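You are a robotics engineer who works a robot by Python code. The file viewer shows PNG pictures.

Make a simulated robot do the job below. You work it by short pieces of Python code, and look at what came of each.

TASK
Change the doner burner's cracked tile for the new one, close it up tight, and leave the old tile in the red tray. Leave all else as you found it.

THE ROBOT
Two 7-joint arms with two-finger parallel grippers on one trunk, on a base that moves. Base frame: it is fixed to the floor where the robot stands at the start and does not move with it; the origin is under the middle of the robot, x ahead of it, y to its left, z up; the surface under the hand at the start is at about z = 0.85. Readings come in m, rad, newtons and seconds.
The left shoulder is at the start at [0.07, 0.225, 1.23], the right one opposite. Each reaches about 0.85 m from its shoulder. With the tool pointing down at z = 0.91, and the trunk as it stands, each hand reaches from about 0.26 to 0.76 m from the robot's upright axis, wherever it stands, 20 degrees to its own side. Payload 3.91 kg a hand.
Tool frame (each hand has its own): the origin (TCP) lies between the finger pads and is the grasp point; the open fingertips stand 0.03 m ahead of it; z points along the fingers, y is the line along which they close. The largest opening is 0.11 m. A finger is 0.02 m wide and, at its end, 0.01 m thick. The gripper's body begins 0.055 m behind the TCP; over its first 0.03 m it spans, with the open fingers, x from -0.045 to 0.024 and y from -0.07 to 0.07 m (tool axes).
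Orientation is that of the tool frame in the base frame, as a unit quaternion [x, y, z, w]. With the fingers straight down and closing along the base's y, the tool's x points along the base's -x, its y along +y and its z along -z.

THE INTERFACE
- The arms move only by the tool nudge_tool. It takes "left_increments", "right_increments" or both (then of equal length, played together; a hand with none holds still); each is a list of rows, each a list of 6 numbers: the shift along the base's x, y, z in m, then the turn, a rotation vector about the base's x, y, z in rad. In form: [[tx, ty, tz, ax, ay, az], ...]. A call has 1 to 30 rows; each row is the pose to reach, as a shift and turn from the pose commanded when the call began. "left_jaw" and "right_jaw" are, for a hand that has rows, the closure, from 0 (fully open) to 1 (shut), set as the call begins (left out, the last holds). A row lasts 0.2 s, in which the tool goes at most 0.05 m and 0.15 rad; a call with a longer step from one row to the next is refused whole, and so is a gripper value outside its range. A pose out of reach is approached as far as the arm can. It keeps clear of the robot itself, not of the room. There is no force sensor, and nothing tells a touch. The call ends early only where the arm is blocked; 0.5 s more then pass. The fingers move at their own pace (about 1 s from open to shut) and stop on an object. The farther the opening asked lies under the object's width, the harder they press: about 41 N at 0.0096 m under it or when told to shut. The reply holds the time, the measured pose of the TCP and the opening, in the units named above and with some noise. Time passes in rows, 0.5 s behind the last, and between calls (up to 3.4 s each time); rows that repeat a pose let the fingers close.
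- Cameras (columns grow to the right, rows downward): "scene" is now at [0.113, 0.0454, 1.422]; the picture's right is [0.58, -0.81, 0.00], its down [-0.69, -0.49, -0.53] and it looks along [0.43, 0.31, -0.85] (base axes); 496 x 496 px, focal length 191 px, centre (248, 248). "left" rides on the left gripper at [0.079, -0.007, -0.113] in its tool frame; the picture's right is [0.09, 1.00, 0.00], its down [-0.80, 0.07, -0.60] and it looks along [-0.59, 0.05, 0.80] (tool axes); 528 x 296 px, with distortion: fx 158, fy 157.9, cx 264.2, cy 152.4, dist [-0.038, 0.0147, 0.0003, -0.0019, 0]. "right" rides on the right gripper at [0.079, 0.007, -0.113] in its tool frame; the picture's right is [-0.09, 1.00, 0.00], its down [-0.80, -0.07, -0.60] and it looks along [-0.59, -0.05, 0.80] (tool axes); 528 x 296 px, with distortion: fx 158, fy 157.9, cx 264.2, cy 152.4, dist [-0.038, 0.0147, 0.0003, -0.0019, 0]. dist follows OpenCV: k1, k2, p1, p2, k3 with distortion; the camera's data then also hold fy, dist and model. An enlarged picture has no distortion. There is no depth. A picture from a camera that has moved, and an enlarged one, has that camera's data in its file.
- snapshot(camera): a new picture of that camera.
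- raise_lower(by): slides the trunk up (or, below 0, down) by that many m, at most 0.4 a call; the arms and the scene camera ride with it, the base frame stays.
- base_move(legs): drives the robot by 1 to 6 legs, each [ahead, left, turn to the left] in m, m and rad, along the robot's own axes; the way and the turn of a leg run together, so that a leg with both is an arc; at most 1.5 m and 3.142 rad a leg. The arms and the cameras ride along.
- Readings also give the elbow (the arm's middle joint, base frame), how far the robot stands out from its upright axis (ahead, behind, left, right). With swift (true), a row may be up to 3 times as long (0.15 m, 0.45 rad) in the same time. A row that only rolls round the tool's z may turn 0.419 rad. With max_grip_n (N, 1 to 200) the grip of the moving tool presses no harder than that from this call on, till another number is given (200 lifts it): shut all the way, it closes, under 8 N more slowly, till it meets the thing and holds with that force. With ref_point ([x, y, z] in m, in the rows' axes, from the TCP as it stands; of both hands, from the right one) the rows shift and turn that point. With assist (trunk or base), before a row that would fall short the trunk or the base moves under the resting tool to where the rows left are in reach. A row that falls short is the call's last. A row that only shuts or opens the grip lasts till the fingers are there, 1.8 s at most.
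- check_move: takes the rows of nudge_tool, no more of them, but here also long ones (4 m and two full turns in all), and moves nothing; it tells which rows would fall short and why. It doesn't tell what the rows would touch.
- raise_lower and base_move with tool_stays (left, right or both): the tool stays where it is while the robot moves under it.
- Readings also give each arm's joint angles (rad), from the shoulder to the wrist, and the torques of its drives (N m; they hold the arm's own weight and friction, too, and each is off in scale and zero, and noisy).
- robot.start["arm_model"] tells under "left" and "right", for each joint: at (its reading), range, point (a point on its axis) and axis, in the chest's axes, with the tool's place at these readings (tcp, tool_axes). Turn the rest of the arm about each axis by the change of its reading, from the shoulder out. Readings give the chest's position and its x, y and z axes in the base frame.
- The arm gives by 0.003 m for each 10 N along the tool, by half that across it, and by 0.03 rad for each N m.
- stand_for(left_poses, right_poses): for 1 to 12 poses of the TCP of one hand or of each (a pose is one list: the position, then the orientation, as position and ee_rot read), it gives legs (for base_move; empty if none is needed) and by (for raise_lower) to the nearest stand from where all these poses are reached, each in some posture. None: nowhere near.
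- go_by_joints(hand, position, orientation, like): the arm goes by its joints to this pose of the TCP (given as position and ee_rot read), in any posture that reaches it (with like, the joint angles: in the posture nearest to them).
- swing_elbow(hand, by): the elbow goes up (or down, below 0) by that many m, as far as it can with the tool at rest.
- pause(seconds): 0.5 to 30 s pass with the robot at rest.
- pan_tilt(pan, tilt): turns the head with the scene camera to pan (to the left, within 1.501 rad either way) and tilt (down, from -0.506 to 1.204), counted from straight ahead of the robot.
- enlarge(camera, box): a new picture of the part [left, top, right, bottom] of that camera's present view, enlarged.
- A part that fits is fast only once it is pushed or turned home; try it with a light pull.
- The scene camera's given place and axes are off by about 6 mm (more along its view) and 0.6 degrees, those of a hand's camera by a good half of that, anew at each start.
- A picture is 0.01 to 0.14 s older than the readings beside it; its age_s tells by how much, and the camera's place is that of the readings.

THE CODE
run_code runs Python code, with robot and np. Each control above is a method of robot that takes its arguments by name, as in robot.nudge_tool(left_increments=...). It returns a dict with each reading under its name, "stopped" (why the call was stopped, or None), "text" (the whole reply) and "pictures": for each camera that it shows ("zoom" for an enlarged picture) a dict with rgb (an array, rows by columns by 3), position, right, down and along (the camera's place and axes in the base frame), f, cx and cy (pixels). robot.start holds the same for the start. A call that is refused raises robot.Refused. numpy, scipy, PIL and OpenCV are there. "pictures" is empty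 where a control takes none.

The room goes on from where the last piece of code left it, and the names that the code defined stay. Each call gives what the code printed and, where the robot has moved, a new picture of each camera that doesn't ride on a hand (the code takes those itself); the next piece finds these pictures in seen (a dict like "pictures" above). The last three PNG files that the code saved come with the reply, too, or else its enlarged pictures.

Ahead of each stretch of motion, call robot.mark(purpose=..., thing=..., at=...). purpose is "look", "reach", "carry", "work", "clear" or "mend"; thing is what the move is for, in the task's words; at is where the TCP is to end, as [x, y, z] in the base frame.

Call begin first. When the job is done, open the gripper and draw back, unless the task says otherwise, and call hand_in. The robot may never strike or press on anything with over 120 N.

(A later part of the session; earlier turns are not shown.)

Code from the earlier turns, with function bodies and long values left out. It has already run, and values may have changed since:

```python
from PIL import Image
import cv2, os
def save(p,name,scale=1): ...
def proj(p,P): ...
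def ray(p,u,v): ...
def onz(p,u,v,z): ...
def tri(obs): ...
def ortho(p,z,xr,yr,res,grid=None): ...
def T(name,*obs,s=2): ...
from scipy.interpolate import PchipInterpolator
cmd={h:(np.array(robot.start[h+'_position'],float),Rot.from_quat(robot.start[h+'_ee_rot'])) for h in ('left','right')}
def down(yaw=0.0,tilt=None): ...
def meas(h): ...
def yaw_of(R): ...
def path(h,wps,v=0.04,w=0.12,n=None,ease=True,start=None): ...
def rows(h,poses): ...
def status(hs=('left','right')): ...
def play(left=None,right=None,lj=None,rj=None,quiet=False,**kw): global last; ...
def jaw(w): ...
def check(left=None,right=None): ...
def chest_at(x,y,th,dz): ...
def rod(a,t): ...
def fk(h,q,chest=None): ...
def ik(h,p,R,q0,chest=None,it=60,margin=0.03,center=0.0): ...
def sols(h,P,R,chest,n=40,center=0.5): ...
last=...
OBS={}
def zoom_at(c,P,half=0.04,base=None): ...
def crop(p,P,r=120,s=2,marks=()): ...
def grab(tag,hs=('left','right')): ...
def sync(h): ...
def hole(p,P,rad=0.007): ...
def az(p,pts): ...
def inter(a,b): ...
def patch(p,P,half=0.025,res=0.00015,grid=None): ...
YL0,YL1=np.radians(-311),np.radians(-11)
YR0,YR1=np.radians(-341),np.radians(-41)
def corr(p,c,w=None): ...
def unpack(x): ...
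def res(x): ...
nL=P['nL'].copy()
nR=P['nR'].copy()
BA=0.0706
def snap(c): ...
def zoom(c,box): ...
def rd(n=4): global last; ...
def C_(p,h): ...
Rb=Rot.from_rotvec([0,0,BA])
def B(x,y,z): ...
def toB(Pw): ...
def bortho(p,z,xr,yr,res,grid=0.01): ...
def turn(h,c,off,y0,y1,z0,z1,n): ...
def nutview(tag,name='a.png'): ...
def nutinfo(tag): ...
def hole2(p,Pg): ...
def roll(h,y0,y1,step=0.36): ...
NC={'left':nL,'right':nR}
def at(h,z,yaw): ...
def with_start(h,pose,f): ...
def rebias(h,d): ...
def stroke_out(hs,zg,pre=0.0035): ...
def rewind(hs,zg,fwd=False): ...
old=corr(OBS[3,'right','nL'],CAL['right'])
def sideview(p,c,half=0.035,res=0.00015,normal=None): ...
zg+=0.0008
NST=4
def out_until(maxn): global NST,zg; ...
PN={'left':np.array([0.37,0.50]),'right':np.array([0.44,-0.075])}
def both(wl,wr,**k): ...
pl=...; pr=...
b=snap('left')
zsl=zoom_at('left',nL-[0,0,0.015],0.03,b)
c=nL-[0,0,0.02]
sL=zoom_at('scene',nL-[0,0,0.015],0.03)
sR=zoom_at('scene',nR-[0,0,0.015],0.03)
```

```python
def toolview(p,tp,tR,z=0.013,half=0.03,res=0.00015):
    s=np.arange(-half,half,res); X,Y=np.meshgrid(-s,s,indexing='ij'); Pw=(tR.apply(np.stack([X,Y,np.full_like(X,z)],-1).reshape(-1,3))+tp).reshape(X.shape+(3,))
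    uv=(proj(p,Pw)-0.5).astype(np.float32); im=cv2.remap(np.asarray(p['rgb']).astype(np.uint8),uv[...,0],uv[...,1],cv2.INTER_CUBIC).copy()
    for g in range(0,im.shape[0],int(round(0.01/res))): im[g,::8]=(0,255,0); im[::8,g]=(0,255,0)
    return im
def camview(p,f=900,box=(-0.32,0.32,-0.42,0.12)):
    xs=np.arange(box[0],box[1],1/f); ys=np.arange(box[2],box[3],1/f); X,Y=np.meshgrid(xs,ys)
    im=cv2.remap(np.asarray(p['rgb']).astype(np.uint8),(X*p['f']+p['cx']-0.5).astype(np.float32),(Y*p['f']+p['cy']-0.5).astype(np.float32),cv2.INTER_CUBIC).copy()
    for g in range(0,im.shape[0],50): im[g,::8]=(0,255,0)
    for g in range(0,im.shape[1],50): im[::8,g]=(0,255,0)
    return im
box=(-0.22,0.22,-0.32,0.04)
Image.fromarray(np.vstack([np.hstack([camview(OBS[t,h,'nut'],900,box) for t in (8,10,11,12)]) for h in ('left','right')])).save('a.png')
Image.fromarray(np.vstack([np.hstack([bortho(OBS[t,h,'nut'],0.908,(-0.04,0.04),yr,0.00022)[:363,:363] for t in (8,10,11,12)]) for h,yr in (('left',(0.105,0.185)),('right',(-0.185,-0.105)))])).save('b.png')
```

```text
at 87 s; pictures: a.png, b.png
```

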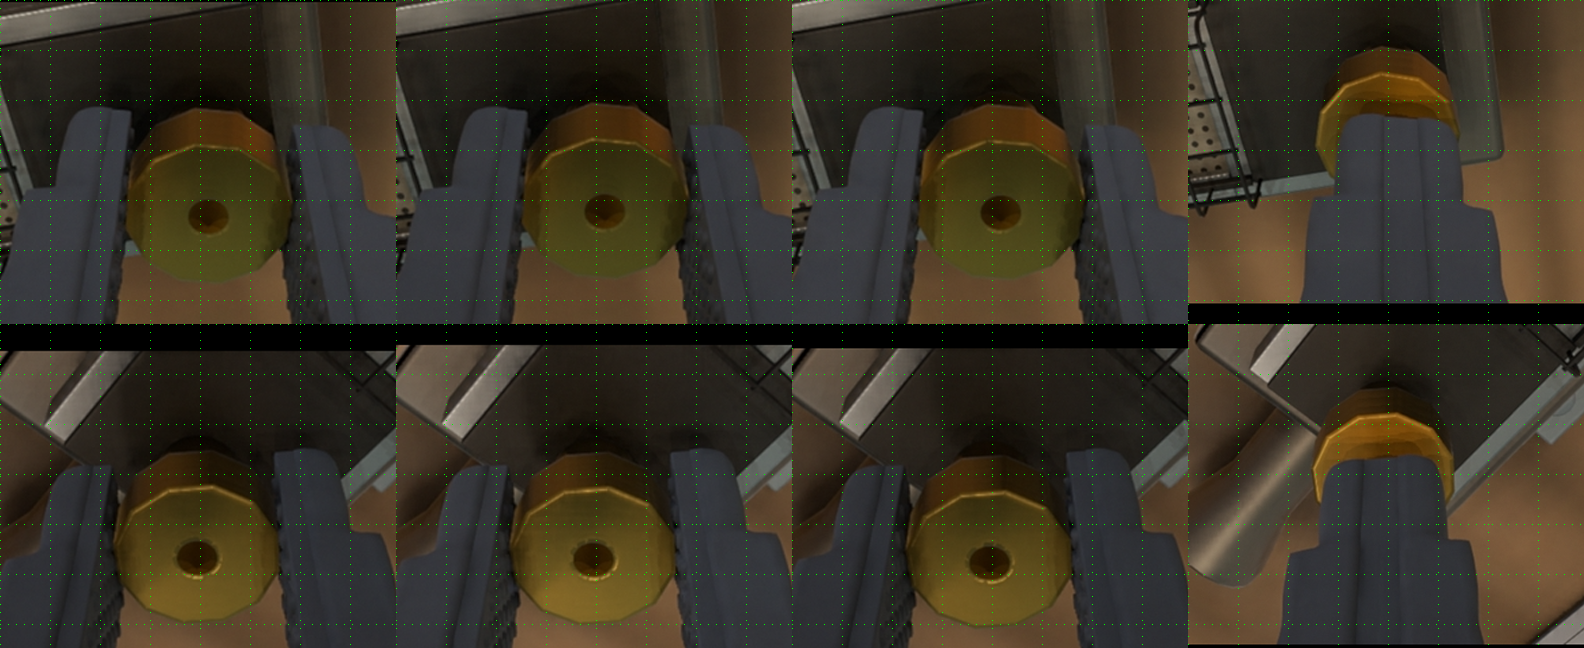

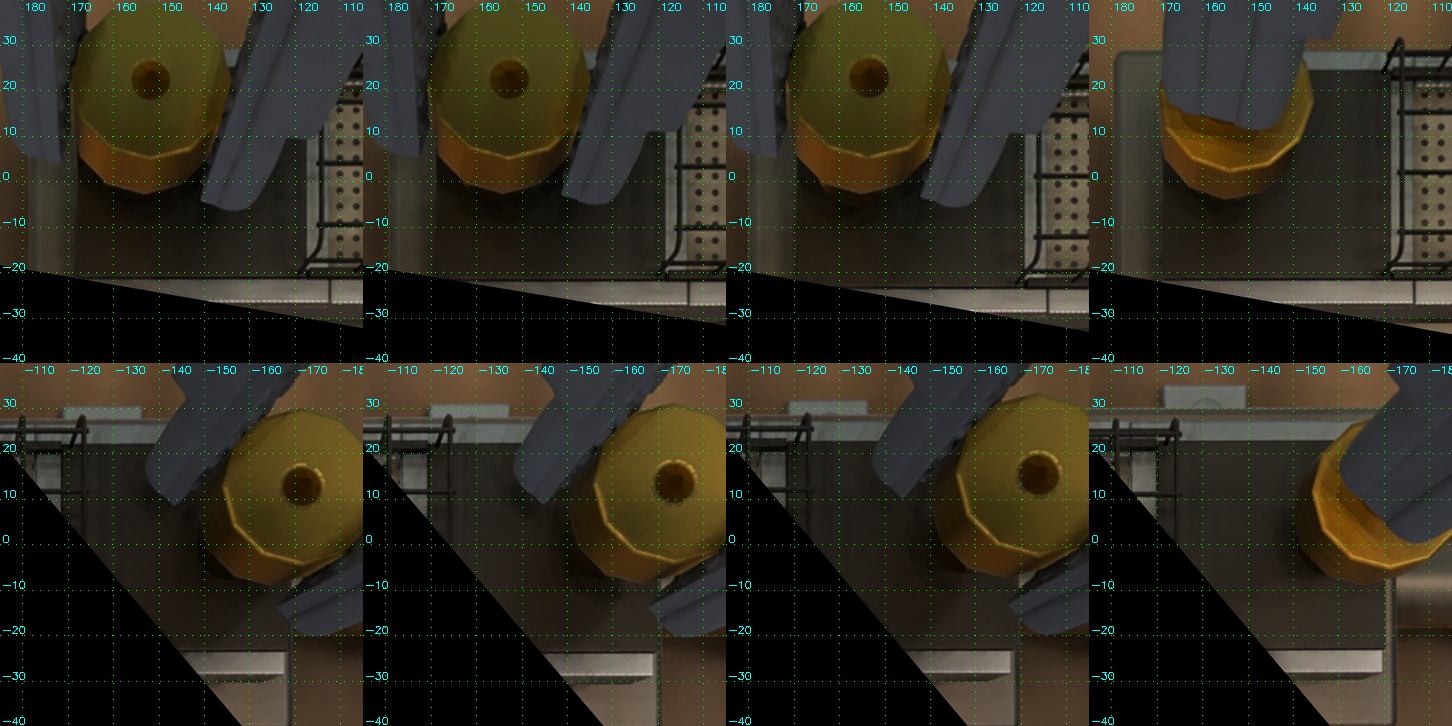

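```python
robot.mark(purpose='mend',thing="burner's thumb nuts",at=[float(nR[0]),float(nR[1]),0.952])
def wp_yaw(h,pts,yaws,n):
    # smooth path with an unwrapped yaw
    Ps=np.array([cmd[h][0]]+[np.array(p,float) for p in pts]); seg=np.maximum(np.linalg.norm(np.diff(Ps,axis=0),axis=1)/0.04,np.abs(np.diff(yaws))/0.14); s=np.concatenate([[0],np.cumsum(seg)])
    vel=np.minimum(1,np.minimum(np.arange(1,n+1),np.arange(n,0,-1))/2.0); t=np.cumsum(vel)/vel.sum()*s[-1]
    Pp=PchipInterpolator(s,Ps)(np.minimum(t,s[-1])); Y=np.interp(t,s,yaws)
    return [(Pp[i],down(Y[i])) for i in range(n)]
pl=wp_yaw('left',[[0.37,0.485,0.985],[0.375,0.41,1.0],[nL[0],nL[1],0.985]],[YL1,YL1-0.7,YL1-2.2,YL1-3.0],24)
pr=wp_yaw('right',[[0.435,-0.05,0.985],[0.402,0.06,1.0],[nR[0],nR[1],0.985]],[YR1,YR1-0.7,YR1-2.2,YR1-3.0],24)
pl+=[(np.array([nL[0],nL[1],0.985-0.005*s]),down(YL1-3.0+(YL0-YL1+3.0)*s)) for s in np.linspace(0,1,17)[1:]]
pr+=[(np.array([nR[0],nR[1],0.985-0.005*s]),down(YR1-3.0+(YR0-YR1+3.0)*s)) for s in np.linspace(0,1,17)[1:]]
# rebuild without a slow-down in the middle
pl=wp_yaw('left',[[0.37,0.485,0.985],[0.375,0.41,1.0],[nL[0],nL[1],0.99],[nL[0],nL[1],0.98]],[YL1,YL1-0.9,YL1-2.6,YL1-4.0,YL0],38)
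pr=wp_yaw('right',[[0.435,-0.05,0.985],[0.402,0.06,1.0],[nR[0],nR[1],0.99],[nR[0],nR[1],0.98]],[YR1,YR1-0.9,YR1-2.6,YR1-4.0,YR0],38)
play(pl,pr,lj=jaw(0.04),rj=jaw(0.04))
nutview(13)
for h in ('left','right'):
    p=OBS[13,h,'nut']; uv=hole2(p,NC[h]+[0,0,0.005]); print(h,onz(p,*uv,0.9443))
b=snap('right'); zside2=zoom_at('right',nL-[0,0,0.015],0.02,b)
Image.fromarray(np.hstack([sideview(old,c),sideview(zside2,c)])).save('b.png')
```

```text
left pos [0.3755 0.3935 0.9806] err mm [0.5 0.6 0.6] rot err [ 0.     0.004 -0.004] yaw 0.851 open 0.0397 
   q [2.22, 0.815, -2.251, 2.255, -1.166, 0.222, -2.522] tq [13.0, -3.48, 6.75, -1.63, 0.05, 0.02, 0.12]
right pos [0.3965 0.0827 0.9804] err mm [-0.4 -0.4  0.4] rot err [-0.004 -0.001  0.   ] yaw 0.332 open 0.0401 
   q [1.991, 0.6, -1.986, 2.101, -1.255, 0.208, 2.698] tq [12.29, -0.7, 7.4, -2.06, 0.16, 0.07, -0.1]
left [0.3747 0.3924 0.9443]
right [0.3959 0.0824 0.9443]
at 95 s; pictures: scene, a.png, b.png
```

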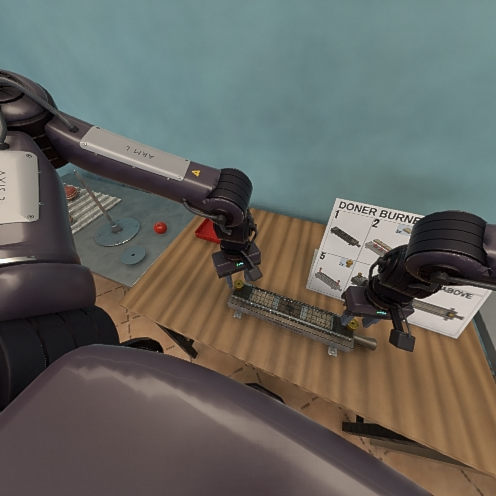

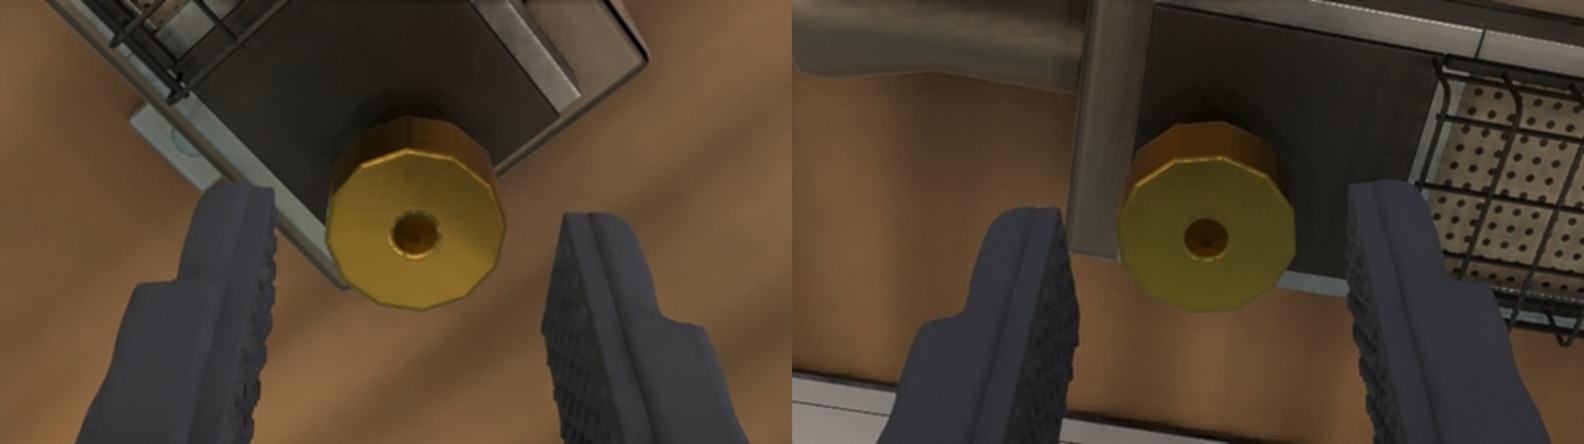

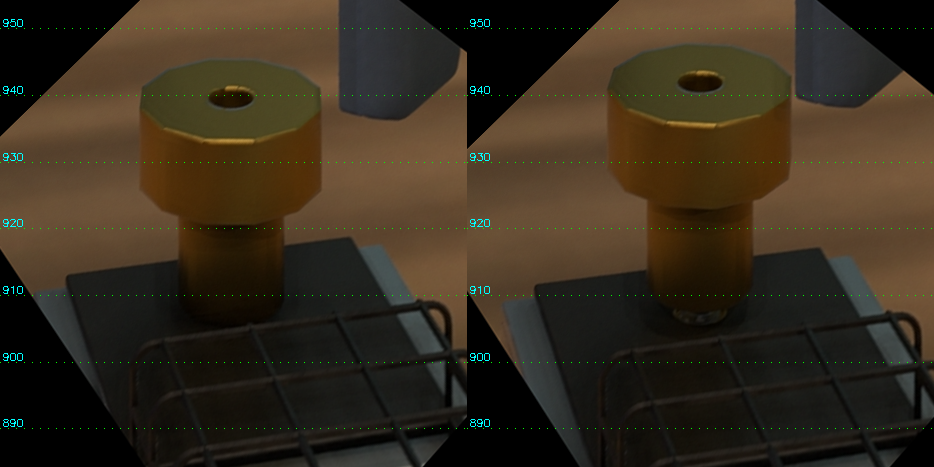

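```python
zg=0.953
pl,pr=both([at('left',zg,YL0)],[at('right',zg,YR0)],v=0.009)
play(pl,pr)
play([cmd['left']],[cmd['right']],lj=1,rj=1)
nutview(14,'b.png')
d=np.radians(110)
pl=turn('left',nL,0,YL0,YL0+d,zg,zg+0.005,15); pr=turn('right',nR,0,YR0,YR0+d,zg,zg+0.005,15)
play(pl,pr); nutview(15)
Image.fromarray(np.vstack([np.hstack([camview(OBS[t,h,'nut'],900,box) for t in (14,15)]) for h in ('left','right')])).save('c.png')
```

```text
left pos [0.3753 0.393  0.9528] err mm [ 0.3  0.1 -0.2] rot err [0.001 0.003 0.001] yaw 0.856 open 0.0397 
   q [2.114, 0.815, -2.248, 2.231, -1.147, 0.131, -2.534] tq [14.16, -2.19, 7.22, -0.84, -0.03, 0.05, 0.14]
right pos [0.3968 0.0844 0.9529] err mm [-0.1  1.3 -0.1] rot err [-0.004 -0.001  0.002] yaw 0.334 open 0.0401 
   q [1.93, 0.585, -2.018, 2.08, -1.218, 0.14, 2.688] tq [12.66, -0.68, 7.09, -1.38, 0.23, -0.04, -0.11]
left pos [0.3754 0.3935 0.9531] err mm [0.4 0.6 0.1] rot err [0.    0.004 0.001] yaw 0.856 open 0.0269 
   q [2.117, 0.817, -2.248, 2.232, -1.148, 0.133, -2.536] tq [14.14, -2.59, 6.97, -1.02, -0.14, -0.07, 0.15]
right pos [0.3977 0.0834 0.953 ] err mm [0.8 0.3 0. ] rot err [-0.006 -0.001  0.002] yaw 0.334 open 0.0271 
   q [1.93, 0.585, -2.019, 2.082, -1.22, 0.138, 2.688] tq [12.65, -0.36, 7.83, -0.3, 0.3, 0.5, -0.09]
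left pos [0.3735 0.3927 0.9584] err mm [-1.5 -0.2  0.4] rot err [0.001 0.006 0.009] yaw 2.784 open 0.0264 
   q [1.99, 0.873, -2.087, 2.222, -1.267, 0.103, -0.632] tq [15.62, -2.5, 9.29, -2.55, 0.33, -0.77, 0.14]
right pos [0.3962 0.0832 0.9572] err mm [-0.7  0.1 -0.8] rot err [ 0.002 -0.001  0.003] yaw 2.255 open 0.0263 
   q [2.087, 0.517, -2.196, 2.101, -1.051, 0.213, 0.813] tq [13.14, -0.93, 7.72, -2.19, 0.21, 0.13, -0.16]
at 101 s; pictures: scene, b.png, a.png, c.png
```

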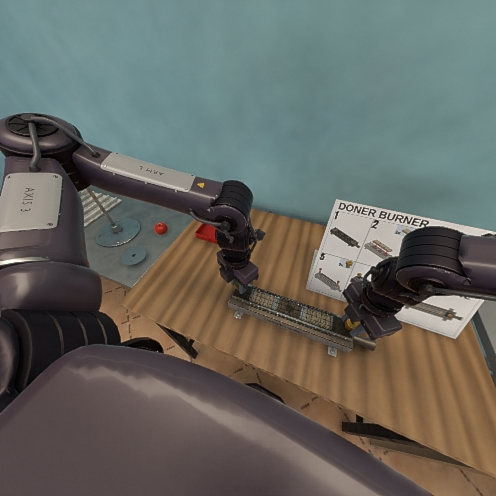

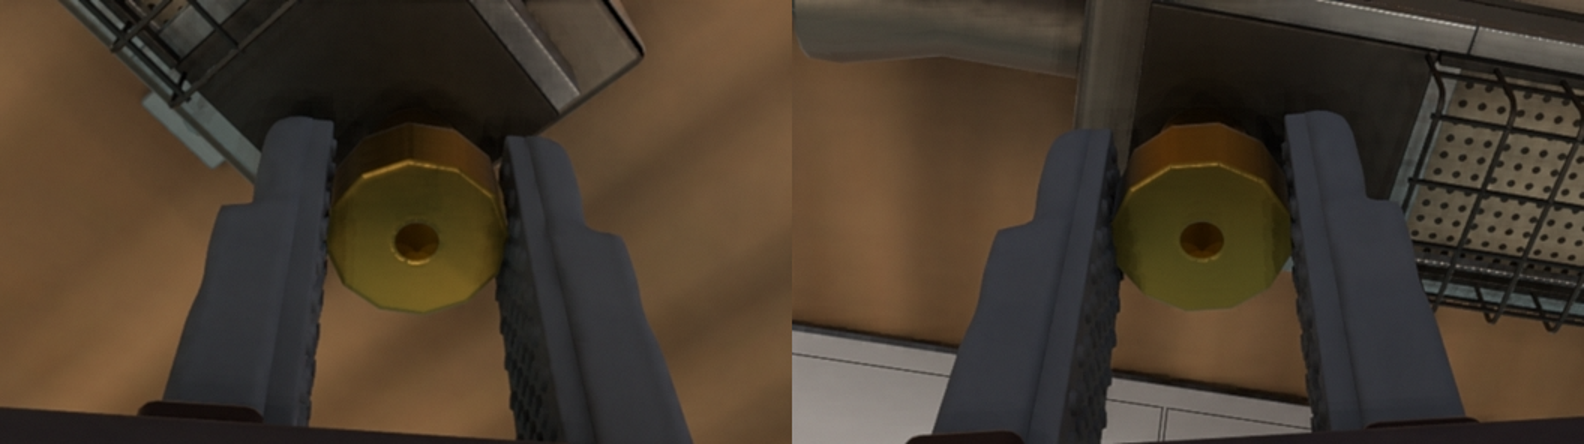

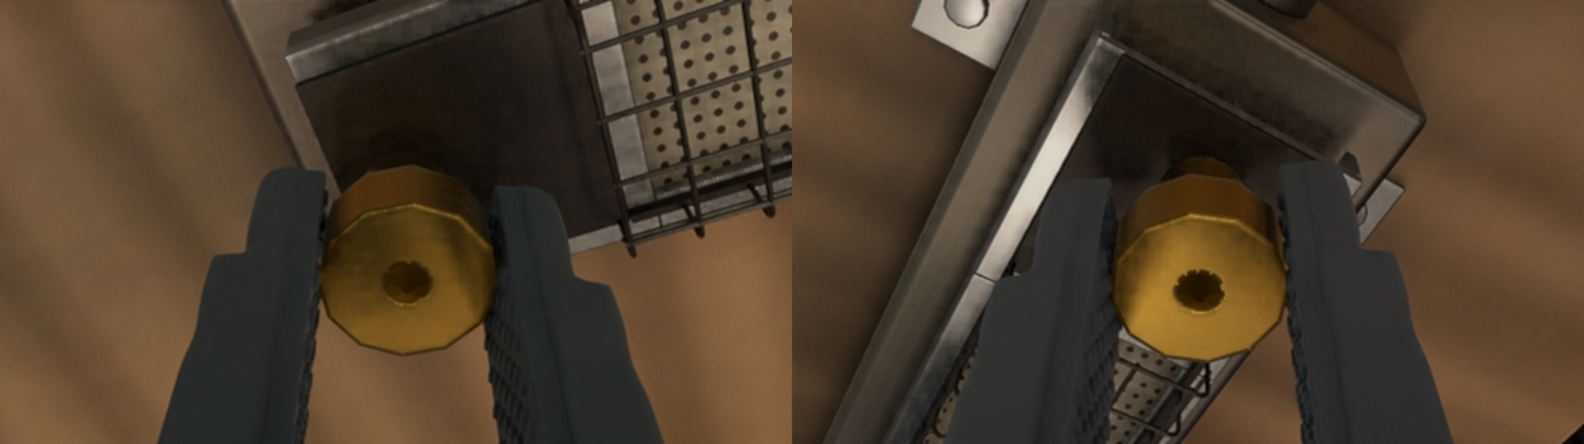

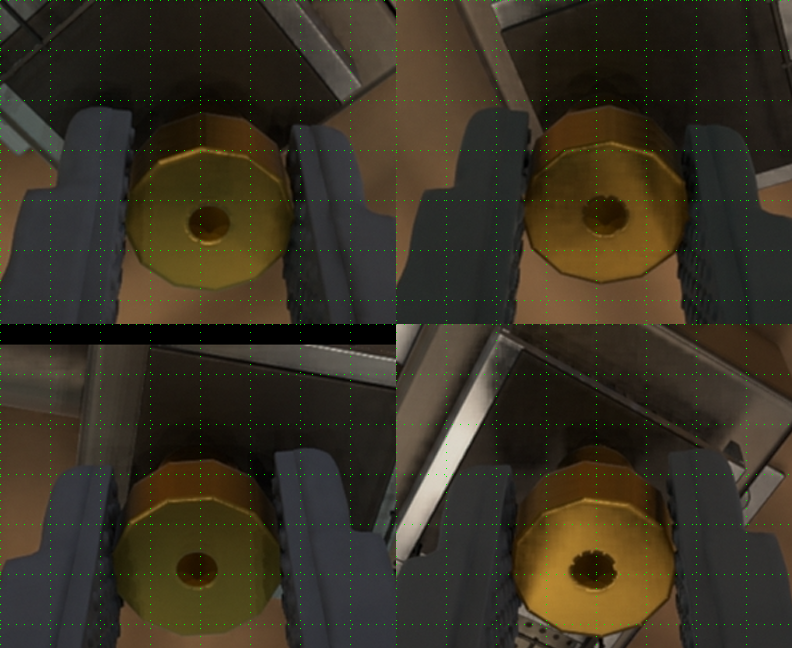

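```python
d2=np.radians(205)
pl=turn('left',nL,0,YL0+d,YL0+d2,zg+0.005,zg+0.011,13); pr=turn('right',nR,0,YR0+d,YR0+d2,zg+0.005,zg+0.011,13)
play(pl,pr); nutview(16)
Image.fromarray(np.vstack([np.hstack([camview(OBS[t,h,'nut'],900,box) for t in (14,15,16)]) for h in ('left','right')])).save('c.png')
sL=zoom_at('scene',nL-[0,0,0.015],0.03); sR=zoom_at('scene',nR-[0,0,0.015],0.03)
Image.fromarray(np.hstack([sL['rgb'],sR['rgb']])).resize((1488,744)).save('b.png')
```

```text
left pos [0.3748 0.3928 0.9662] err mm [-0.2 -0.1  2.2] rot err [-0.004  0.005 -0.002] yaw -1.852 open 0.0264 
   q [1.972, 0.897, -2.037, 2.227, -1.302, 0.108, 1.009] tq [13.78, -1.45, 6.4, -0.66, -0.37, -0.14, 0.07]
right pos [0.3957 0.083  0.9638] err mm [-1.2 -0.1 -0.2] rot err [-0.001  0.004  0.003] yaw -2.371 open 0.0263 
   q [2.155, 0.485, -2.248, 2.112, -0.997, 0.257, -0.819] tq [13.02, -0.47, 7.3, -2.61, 0.16, 0.03, -0.09]
at 104 s; pictures: scene, a.png, c.png, b.png
```

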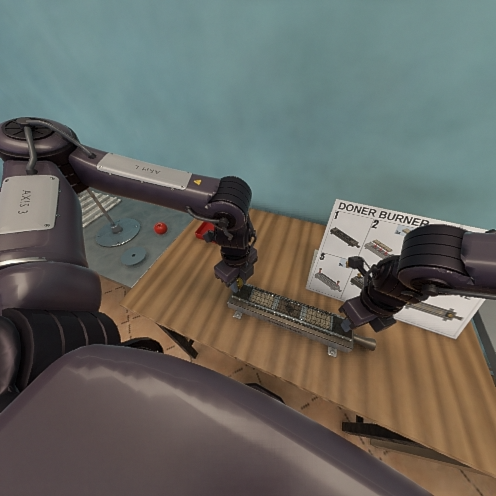

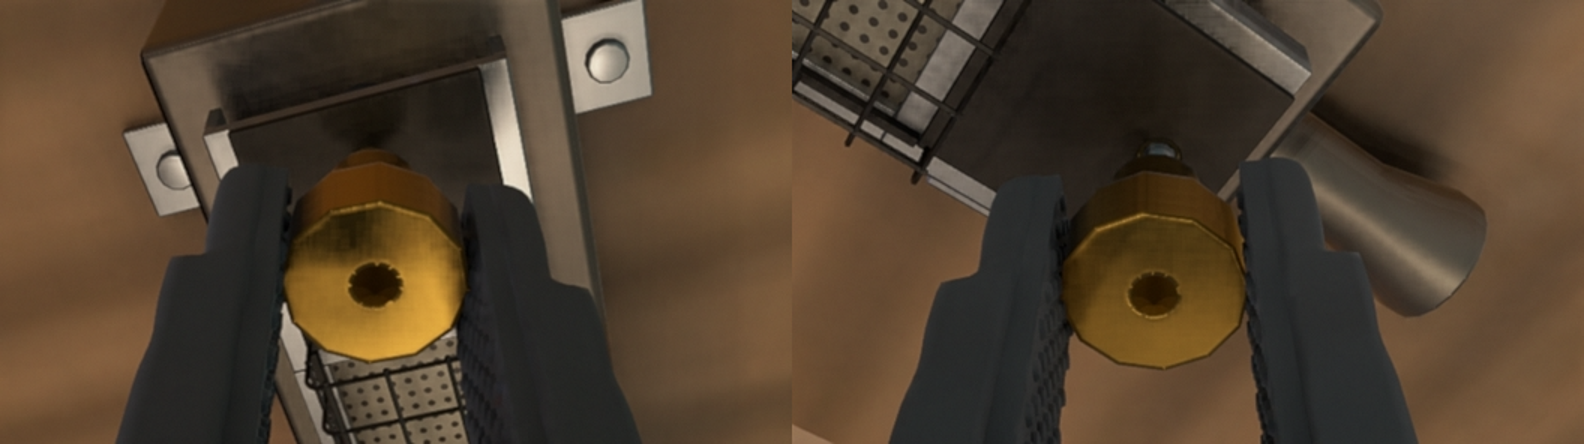

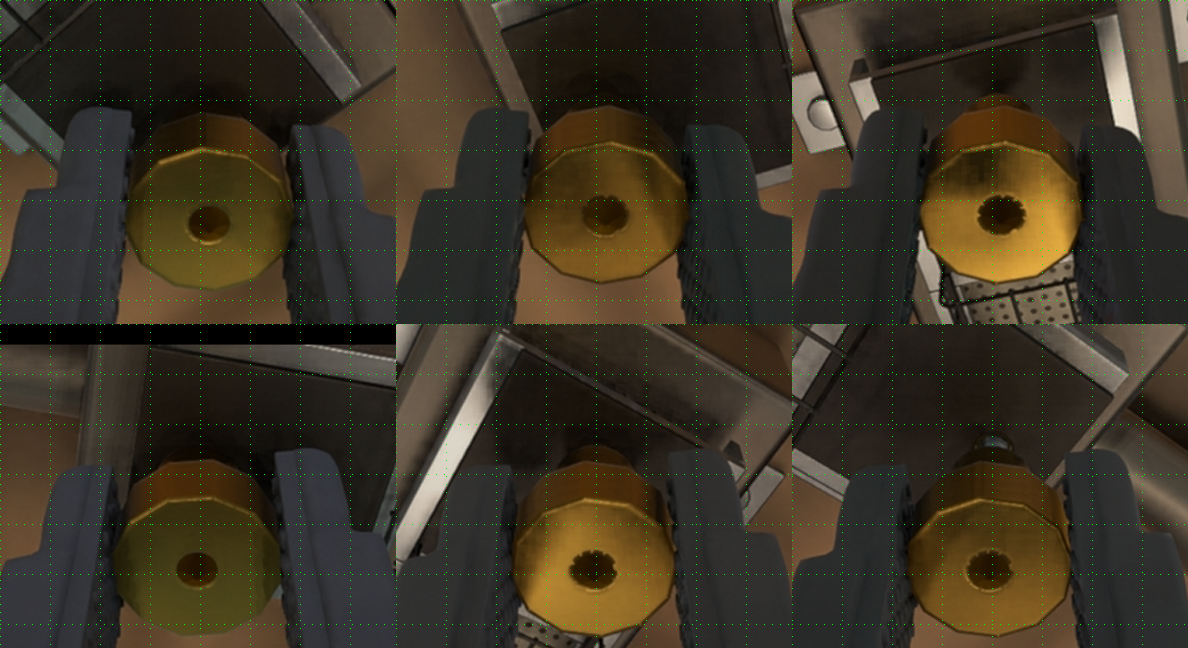

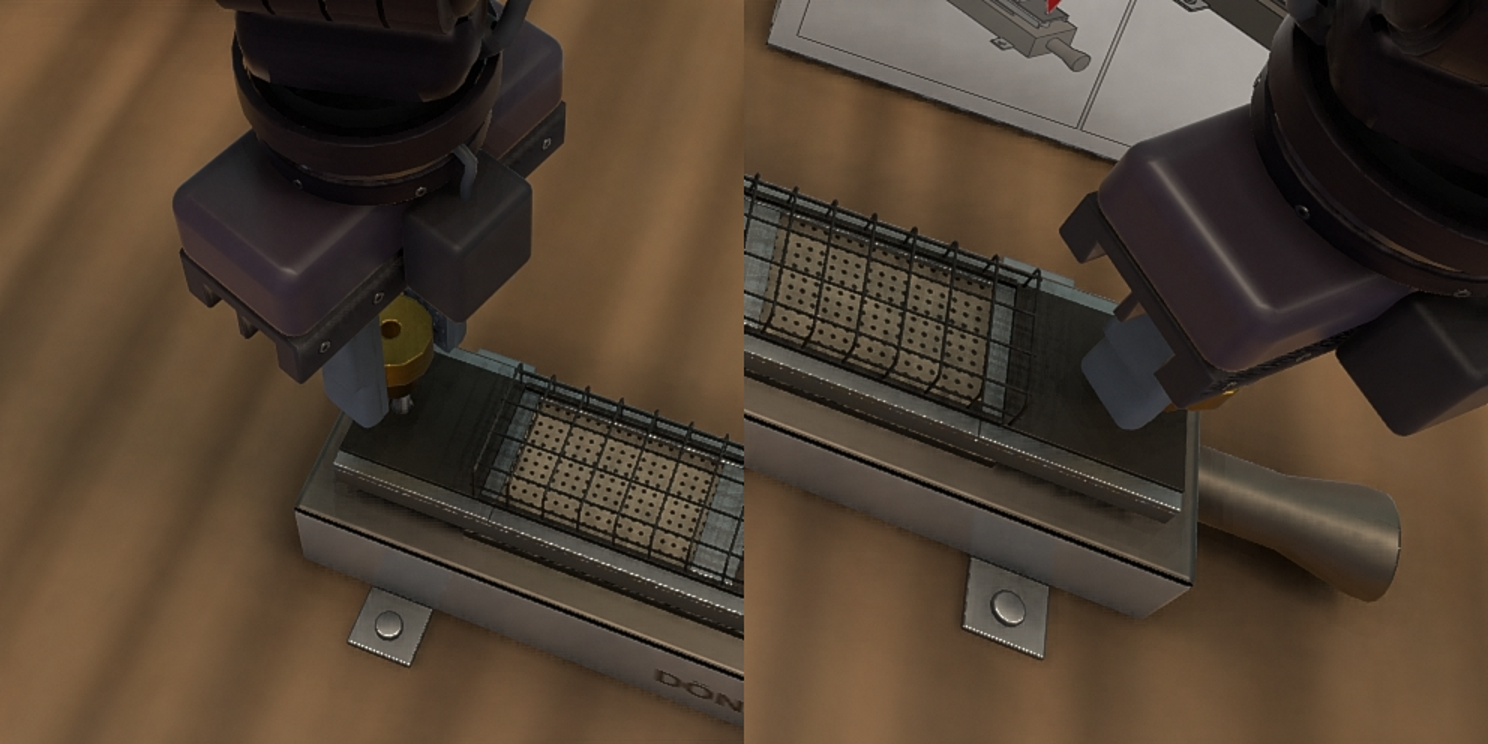

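```python
pl=turn('left',nL,0,YL0+d2,YL1,zg+0.011,0.982,13); pr=turn('right',nR,0,YR0+d2,YR1,zg+0.011,0.982,13)
play(pl,pr); nutview(17)
Image.fromarray(np.vstack([np.hstack([camview(OBS[t,h,'nut'],900,(-0.22,0.22,-0.4,0.04)) for t in (14,16,17)]) for h in ('left','right')])).save('c.png')
sL=zoom_at('scene',nL-[0,0,0.015],0.03); sR=zoom_at('scene',nR-[0,0,0.015],0.03)
Image.fromarray(np.hstack([sL['rgb'],sR['rgb']])).resize((1488,744)).save('b.png')
```

```text
left pos [0.375  0.3946 0.9829] err mm [-0.   1.7  0.9] rot err [-0.004 -0.002 -0.   ] yaw -0.192 open 0.0264 
   q [2.049, 0.899, -2.047, 2.244, -1.314, 0.166, 2.681] tq [13.14, -2.88, 7.47, -1.21, 0.05, 0.15, 0.07]
right pos [0.3975 0.0854 0.9821] err mm [0.6 2.3 0.1] rot err [-0.004  0.001  0.002] yaw -0.713 open 0.0263 
   q [2.208, 0.494, -2.229, 2.121, -1.018, 0.312, -2.473] tq [12.33, -0.66, 7.09, -3.31, 0.23, 0.1, -0.08]
at 107 s; pictures: scene, a.png, c.png, b.png
```

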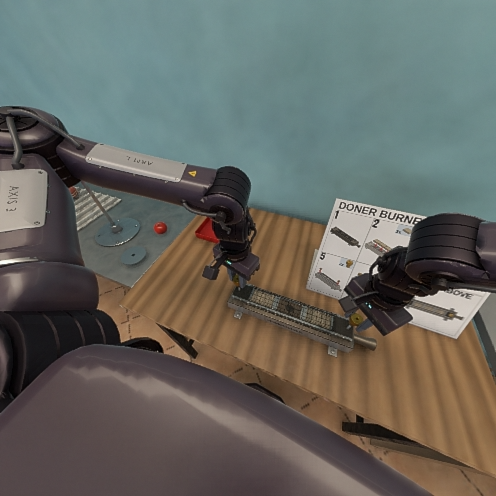

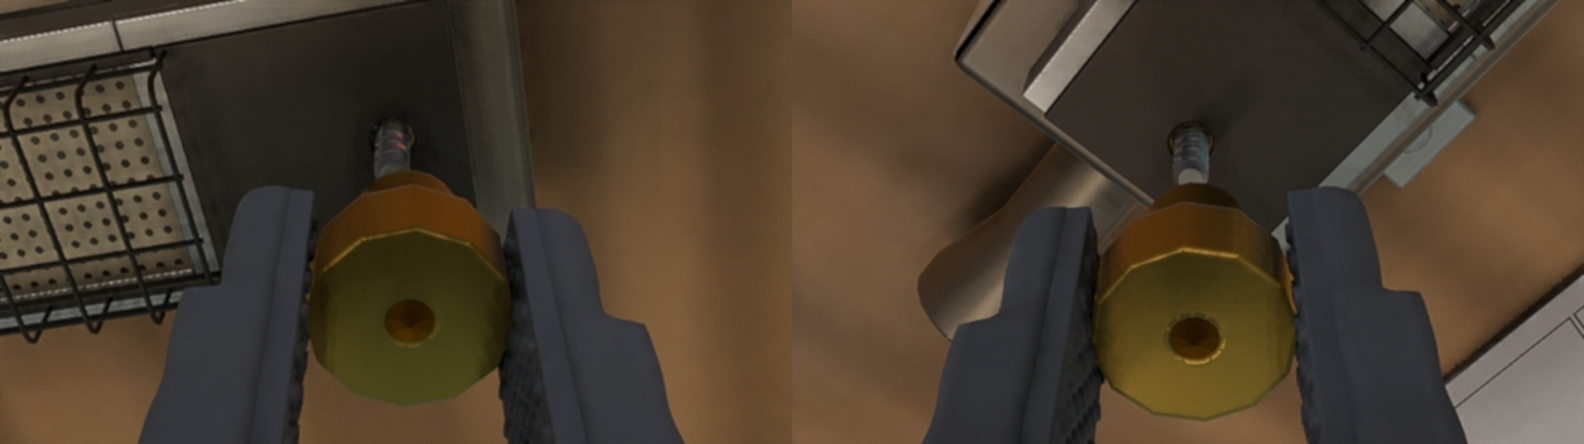

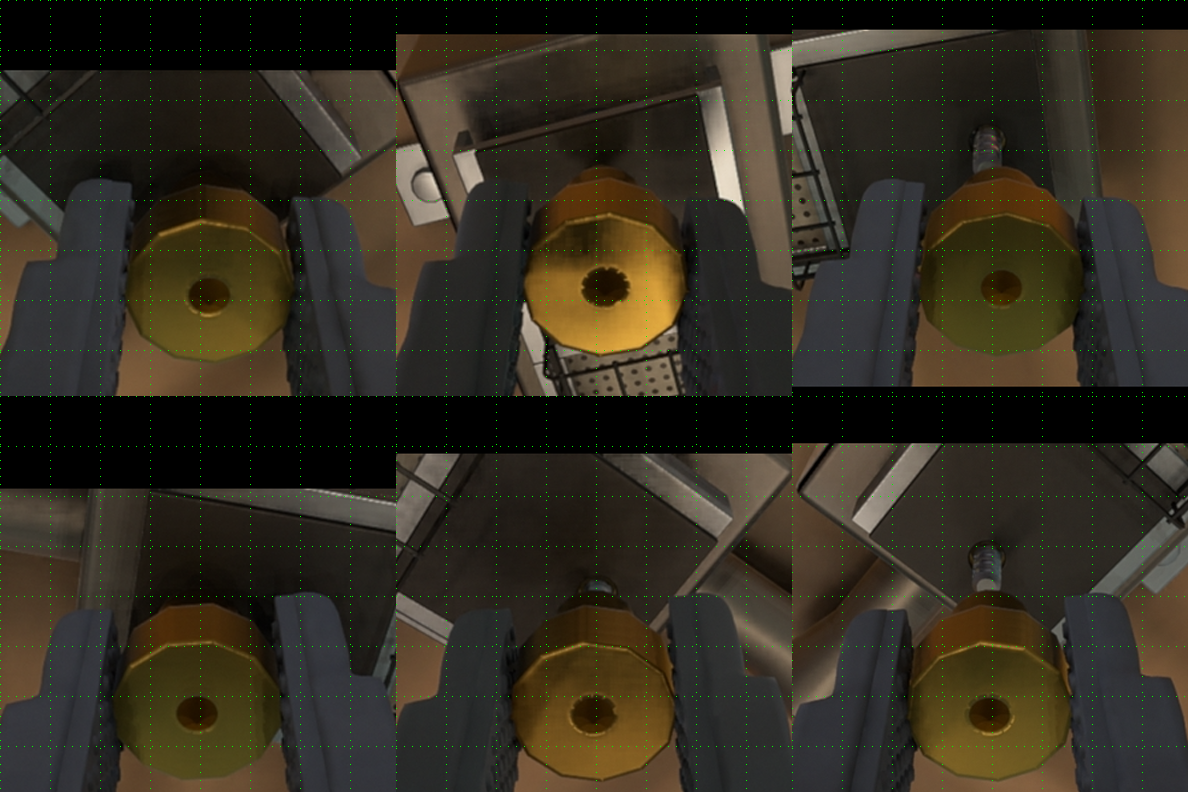

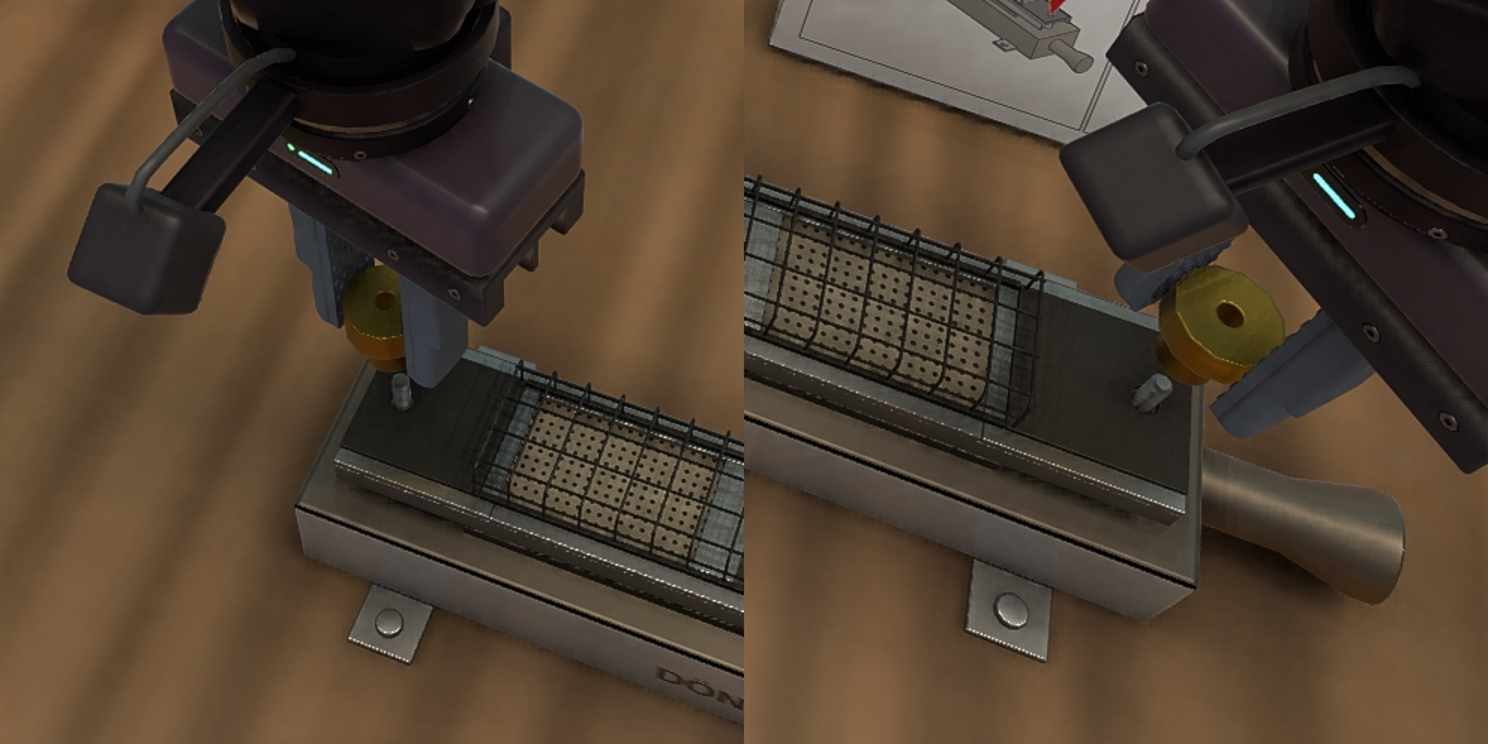

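```python
robot.mark(purpose='carry',thing="burner's thumb nuts",at=[0.44,-0.075,0.889])
YRS=np.radians(-71)
pl,pr=both([([0.373,0.44,0.982],None),([*PN['left'],0.945],None),([*PN['left'],0.899],None)],[([0.415,0.01,0.982],down(YR1-0.2)),([*PN['right'],0.945],down(YRS)),([*PN['right'],0.899],None)],v=0.03)
pl+=[(np.array([*PN['left'],z]),pl[-1][1]) for z in (0.894,0.891,0.8885)]; pr+=[(np.array([*PN['right'],z]),pr[-1][1]) for z in (0.894,0.891,0.8885)]
play(pl,pr)
for h in ('left','right'): OBS['tbl',h,'nut']=zoom_at(h,[*PN[h],0.88],0.035)
Image.fromarray(np.hstack([OBS['tbl',h,'nut']['rgb'] for h in ('left','right')])).resize((1584,444)).save('a.png')
b=snap('right'); save(b,'c.png',2)
sL=zoom_at('scene',[*PN['left'],0.87],0.03); sR=zoom_at('scene',[*PN['right'],0.87],0.03)
Image.fromarray(np.hstack([sL['rgb'],sR['rgb']])).resize((1488,744)).save('b.png')
```

```text
left pos [0.369  0.4997 0.8897] err mm [-1.  -0.3  1.2] rot err [ 0.     0.002 -0.004] yaw -0.196 open 0.0264 
   q [1.92, 1.204, -2.255, 2.131, -1.203, -0.082, 2.248] tq [11.2, -2.76, 6.96, 0.27, -0.16, 0.2, 0.06]
right pos [ 0.4397 -0.0743  0.8896] err mm [-0.3  0.7  1.1] rot err [0.001 0.004 0.008] yaw -1.231 open 0.0263 
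   q [1.88, 0.941, -2.231, 1.89, -1.129, 0.047, -2.583] tq [12.18, -2.53, 7.4, -1.3, 0.04, -0.06, -0.15]
at 110 s; pictures: scene, a.png, c.png, b.png
```

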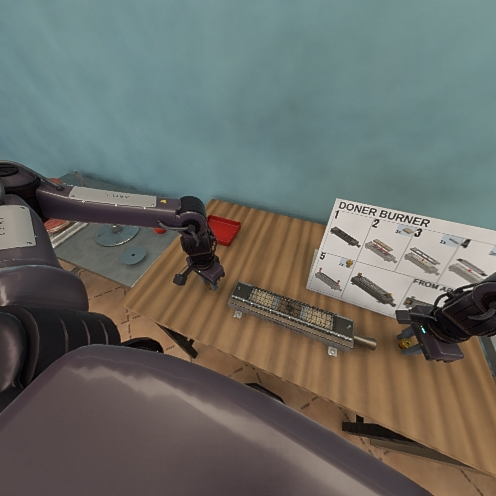

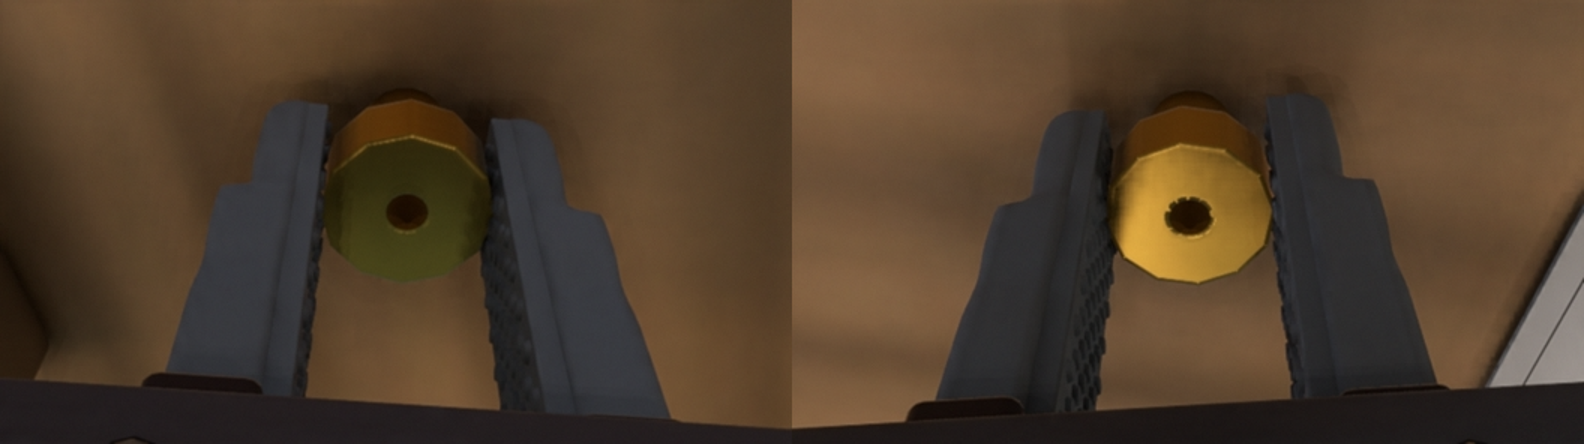

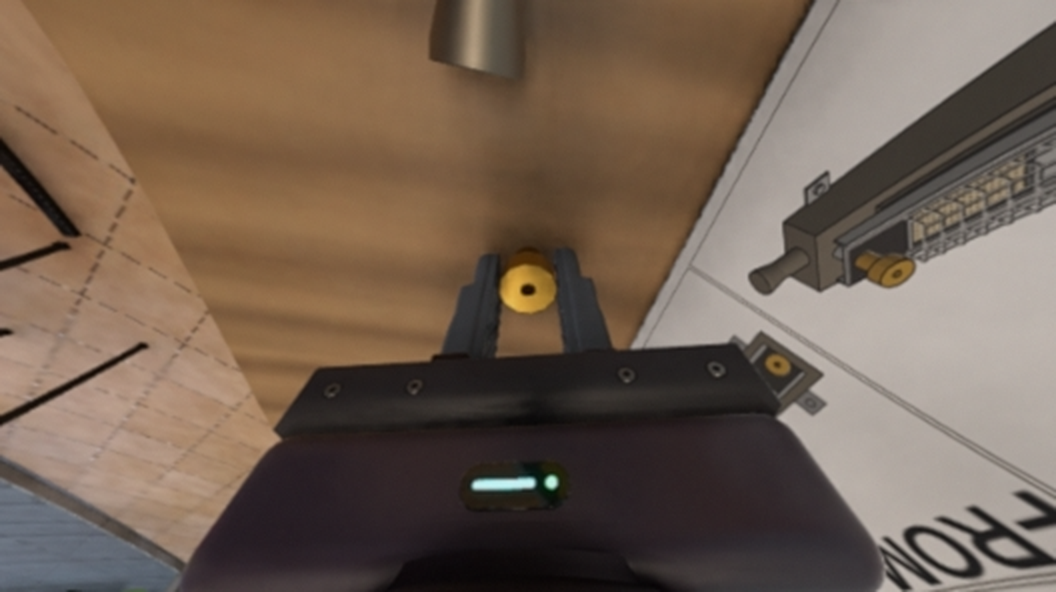

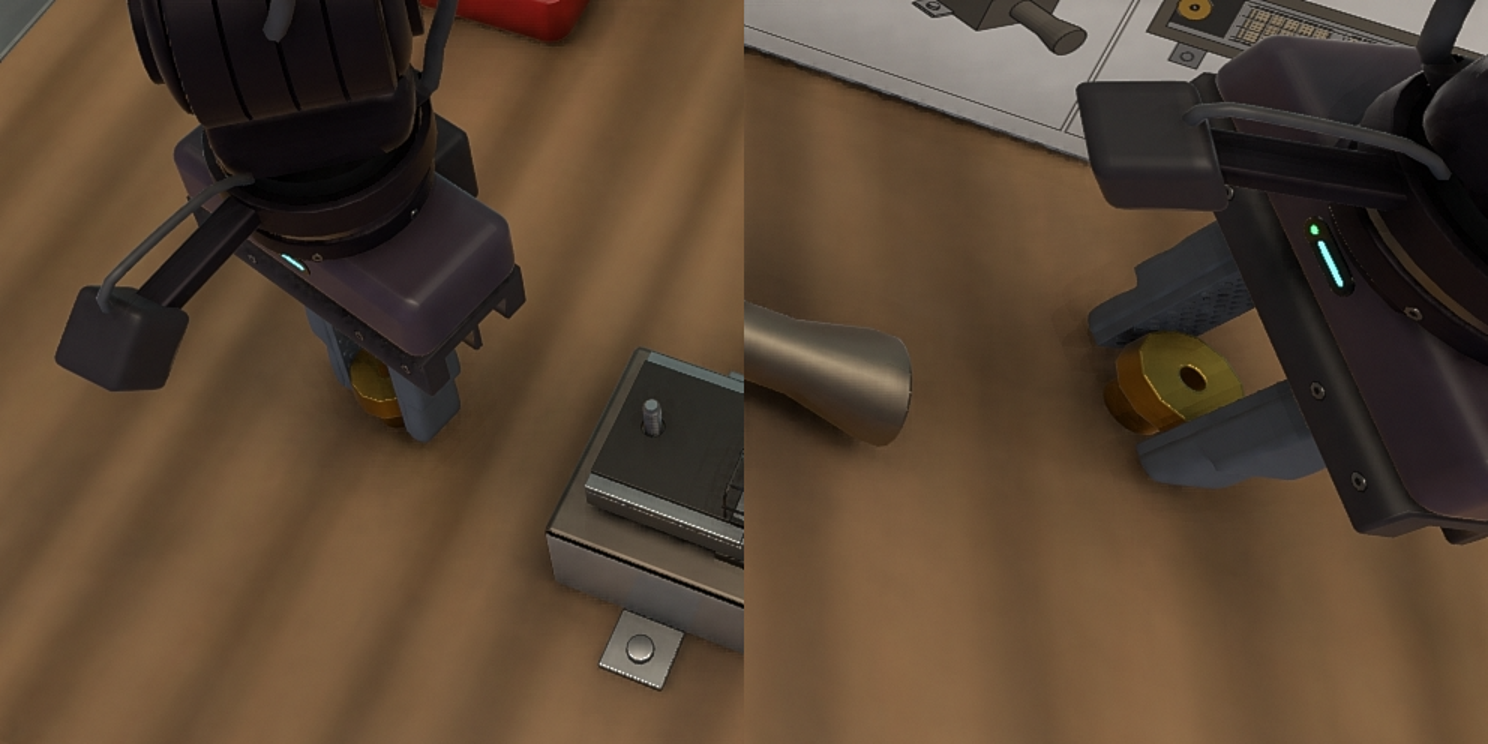

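```python
b=snap('left'); ze=zoom_at('left',B(-0.015,0.15,0.895),0.04,b); save(ze,'a.png',2)
def planeview(p,org,e1,e2,r1,r2,res=0.00015,grid=0.005,lab=2):
    a=np.arange(r1[0],r1[1],res)+res/2; c=np.arange(r2[1],r2[0],-res)-res/2; A,C_=np.meshgrid(a,c)
    Pw=np.asarray(org)+A[...,None]*np.asarray(e1)+C_[...,None]*np.asarray(e2)
    uv=(proj(p,Pw)-0.5).astype(np.float32); im=cv2.remap(np.asarray(p['rgb']).astype(np.uint8),uv[...,0],uv[...,1],cv2.INTER_CUBIC)
    im=np.clip(255*(im/255.)**0.7,0,255).astype(np.uint8).copy()
    for k in range(int(np.ceil(r2[0]/grid)),int(r2[1]/grid)+1):
        i=int((r2[1]-k*grid)/res)
        if 0<=i<im.shape[0]:
            im[i,::8]=(0,255,0)
            if k%lab==0: cv2.putText(im,f'{k*grid*1000:.0f}',(2,i-2),0,0.35,(0,255,255),1)
    for k in range(int(np.ceil(r1[0]/grid)),int(r1[1]/grid)+1):
        j=int((k*grid-r1[0])/res)
        if 0<=j<im.shape[1]:
            im[::8,j]=(0,255,0)
            if k%lab==0: cv2.putText(im,f'{k*grid*1000:.0f}',(j+2,10),0,0.35,(0,255,255),1)
    return im
ex=Rb.apply([1,0,0]); ey=Rb.apply([0,1,0]); ez=np.array([0,0,1.])
i1=planeview(ze,B(0,0.168,0),ex,ez,(-0.045,0.045),(0.87,0.93))
i2=planeview(ze,B(-0.028,0,0),-ey,ez,(-0.18,-0.09),(0.87,0.93))
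Image.fromarray(np.hstack([i1[:400],i2[:400]])).save('b.png')
```

```text
at 110 s; pictures: a.png, b.png
```

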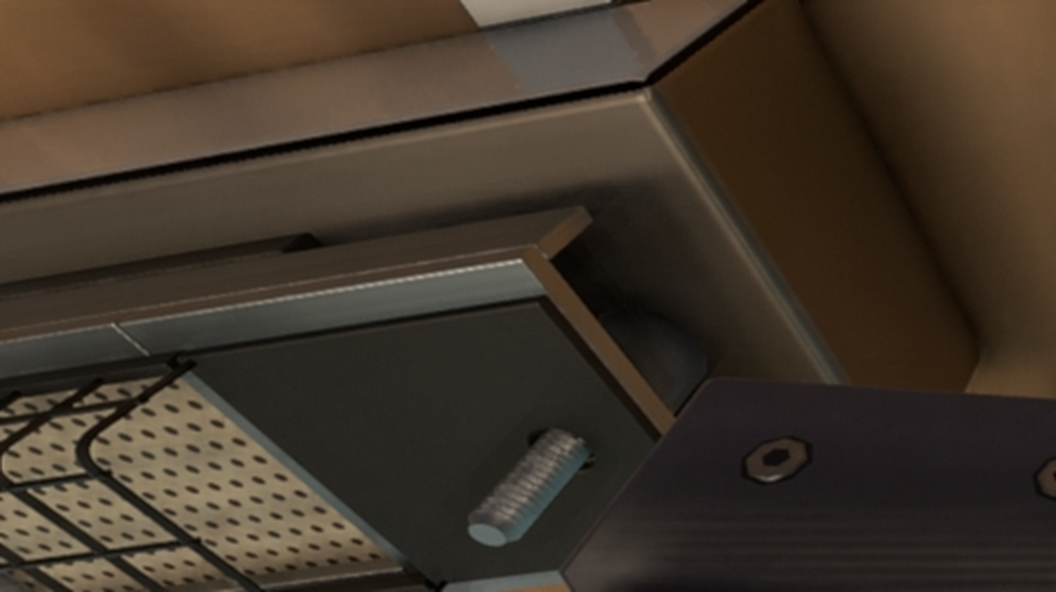

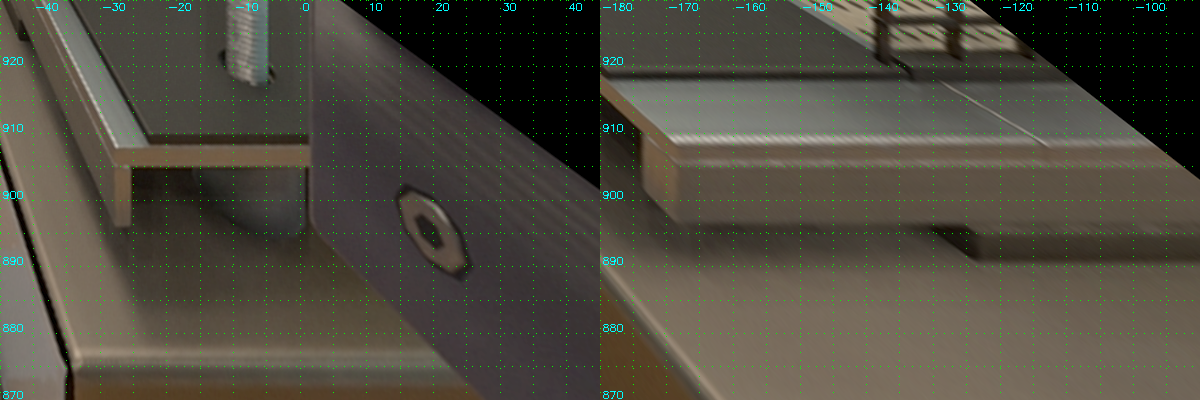

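```python
YB=BA-np.pi/2
robot.mark(purpose='clear',thing="burner's thumb nuts",at=[0.44,-0.075,0.95])
play([cmd['left']],[cmd['right']],lj=jaw(0.05),rj=jaw(0.05),quiet=True)
for h in ('left','right'): OBS['tbl2',h,'nut']=zoom_at(h,[*PN[h],0.88],0.035)
Image.fromarray(np.hstack([OBS['tbl2',h,'nut']['rgb'] for h in ('left','right')])).resize((1584,444)).save('a.png')
robot.mark(purpose='reach',thing="burner's frame and mesh guard",at=[float(x) for x in B(0,0,0.921)])
pl,pr=both([([*PN['left'],0.94],None),([0.37,0.50,0.995],down(YB))],[([*PN['right'],0.94],None),([0.42,0.02,0.99],down(YB)),(B(0,-0.02,0.985),None),(B(0,0,0.965),None)],v=0.04,w=0.14)
check(pl,pr)
play(pl,pr,rj=jaw(0.078))
R18=snap('right'); L18=snap('left'); save(R18,'b.png',2); save(L18,'c.png',2)
```

```text
every row is in reach
left pos [0.3699 0.5    0.994 ] err mm [-0.1  0.  -1. ] rot err [-0.002  0.004  0.004] yaw -1.496 open 0.0503 
   q [2.224, 1.244, -2.18, 2.227, -1.463, 0.164, 1.007] tq [10.65, -5.12, 7.68, -1.17, -0.06, 0.04, 0.12]
right pos [0.3866 0.2386 0.9664] err mm [0.6 0.6 1.4] rot err [-0.001  0.001  0.002] yaw -1.499 open 0.0783 
   q [1.904, 0.101, -1.892, 1.819, -1.213, 0.248, -1.506] tq [14.05, 2.28, 8.28, -2.17, 0.31, -0.02, -0.11]
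at 114 s; pictures: scene, a.png, b.png, c.png
```

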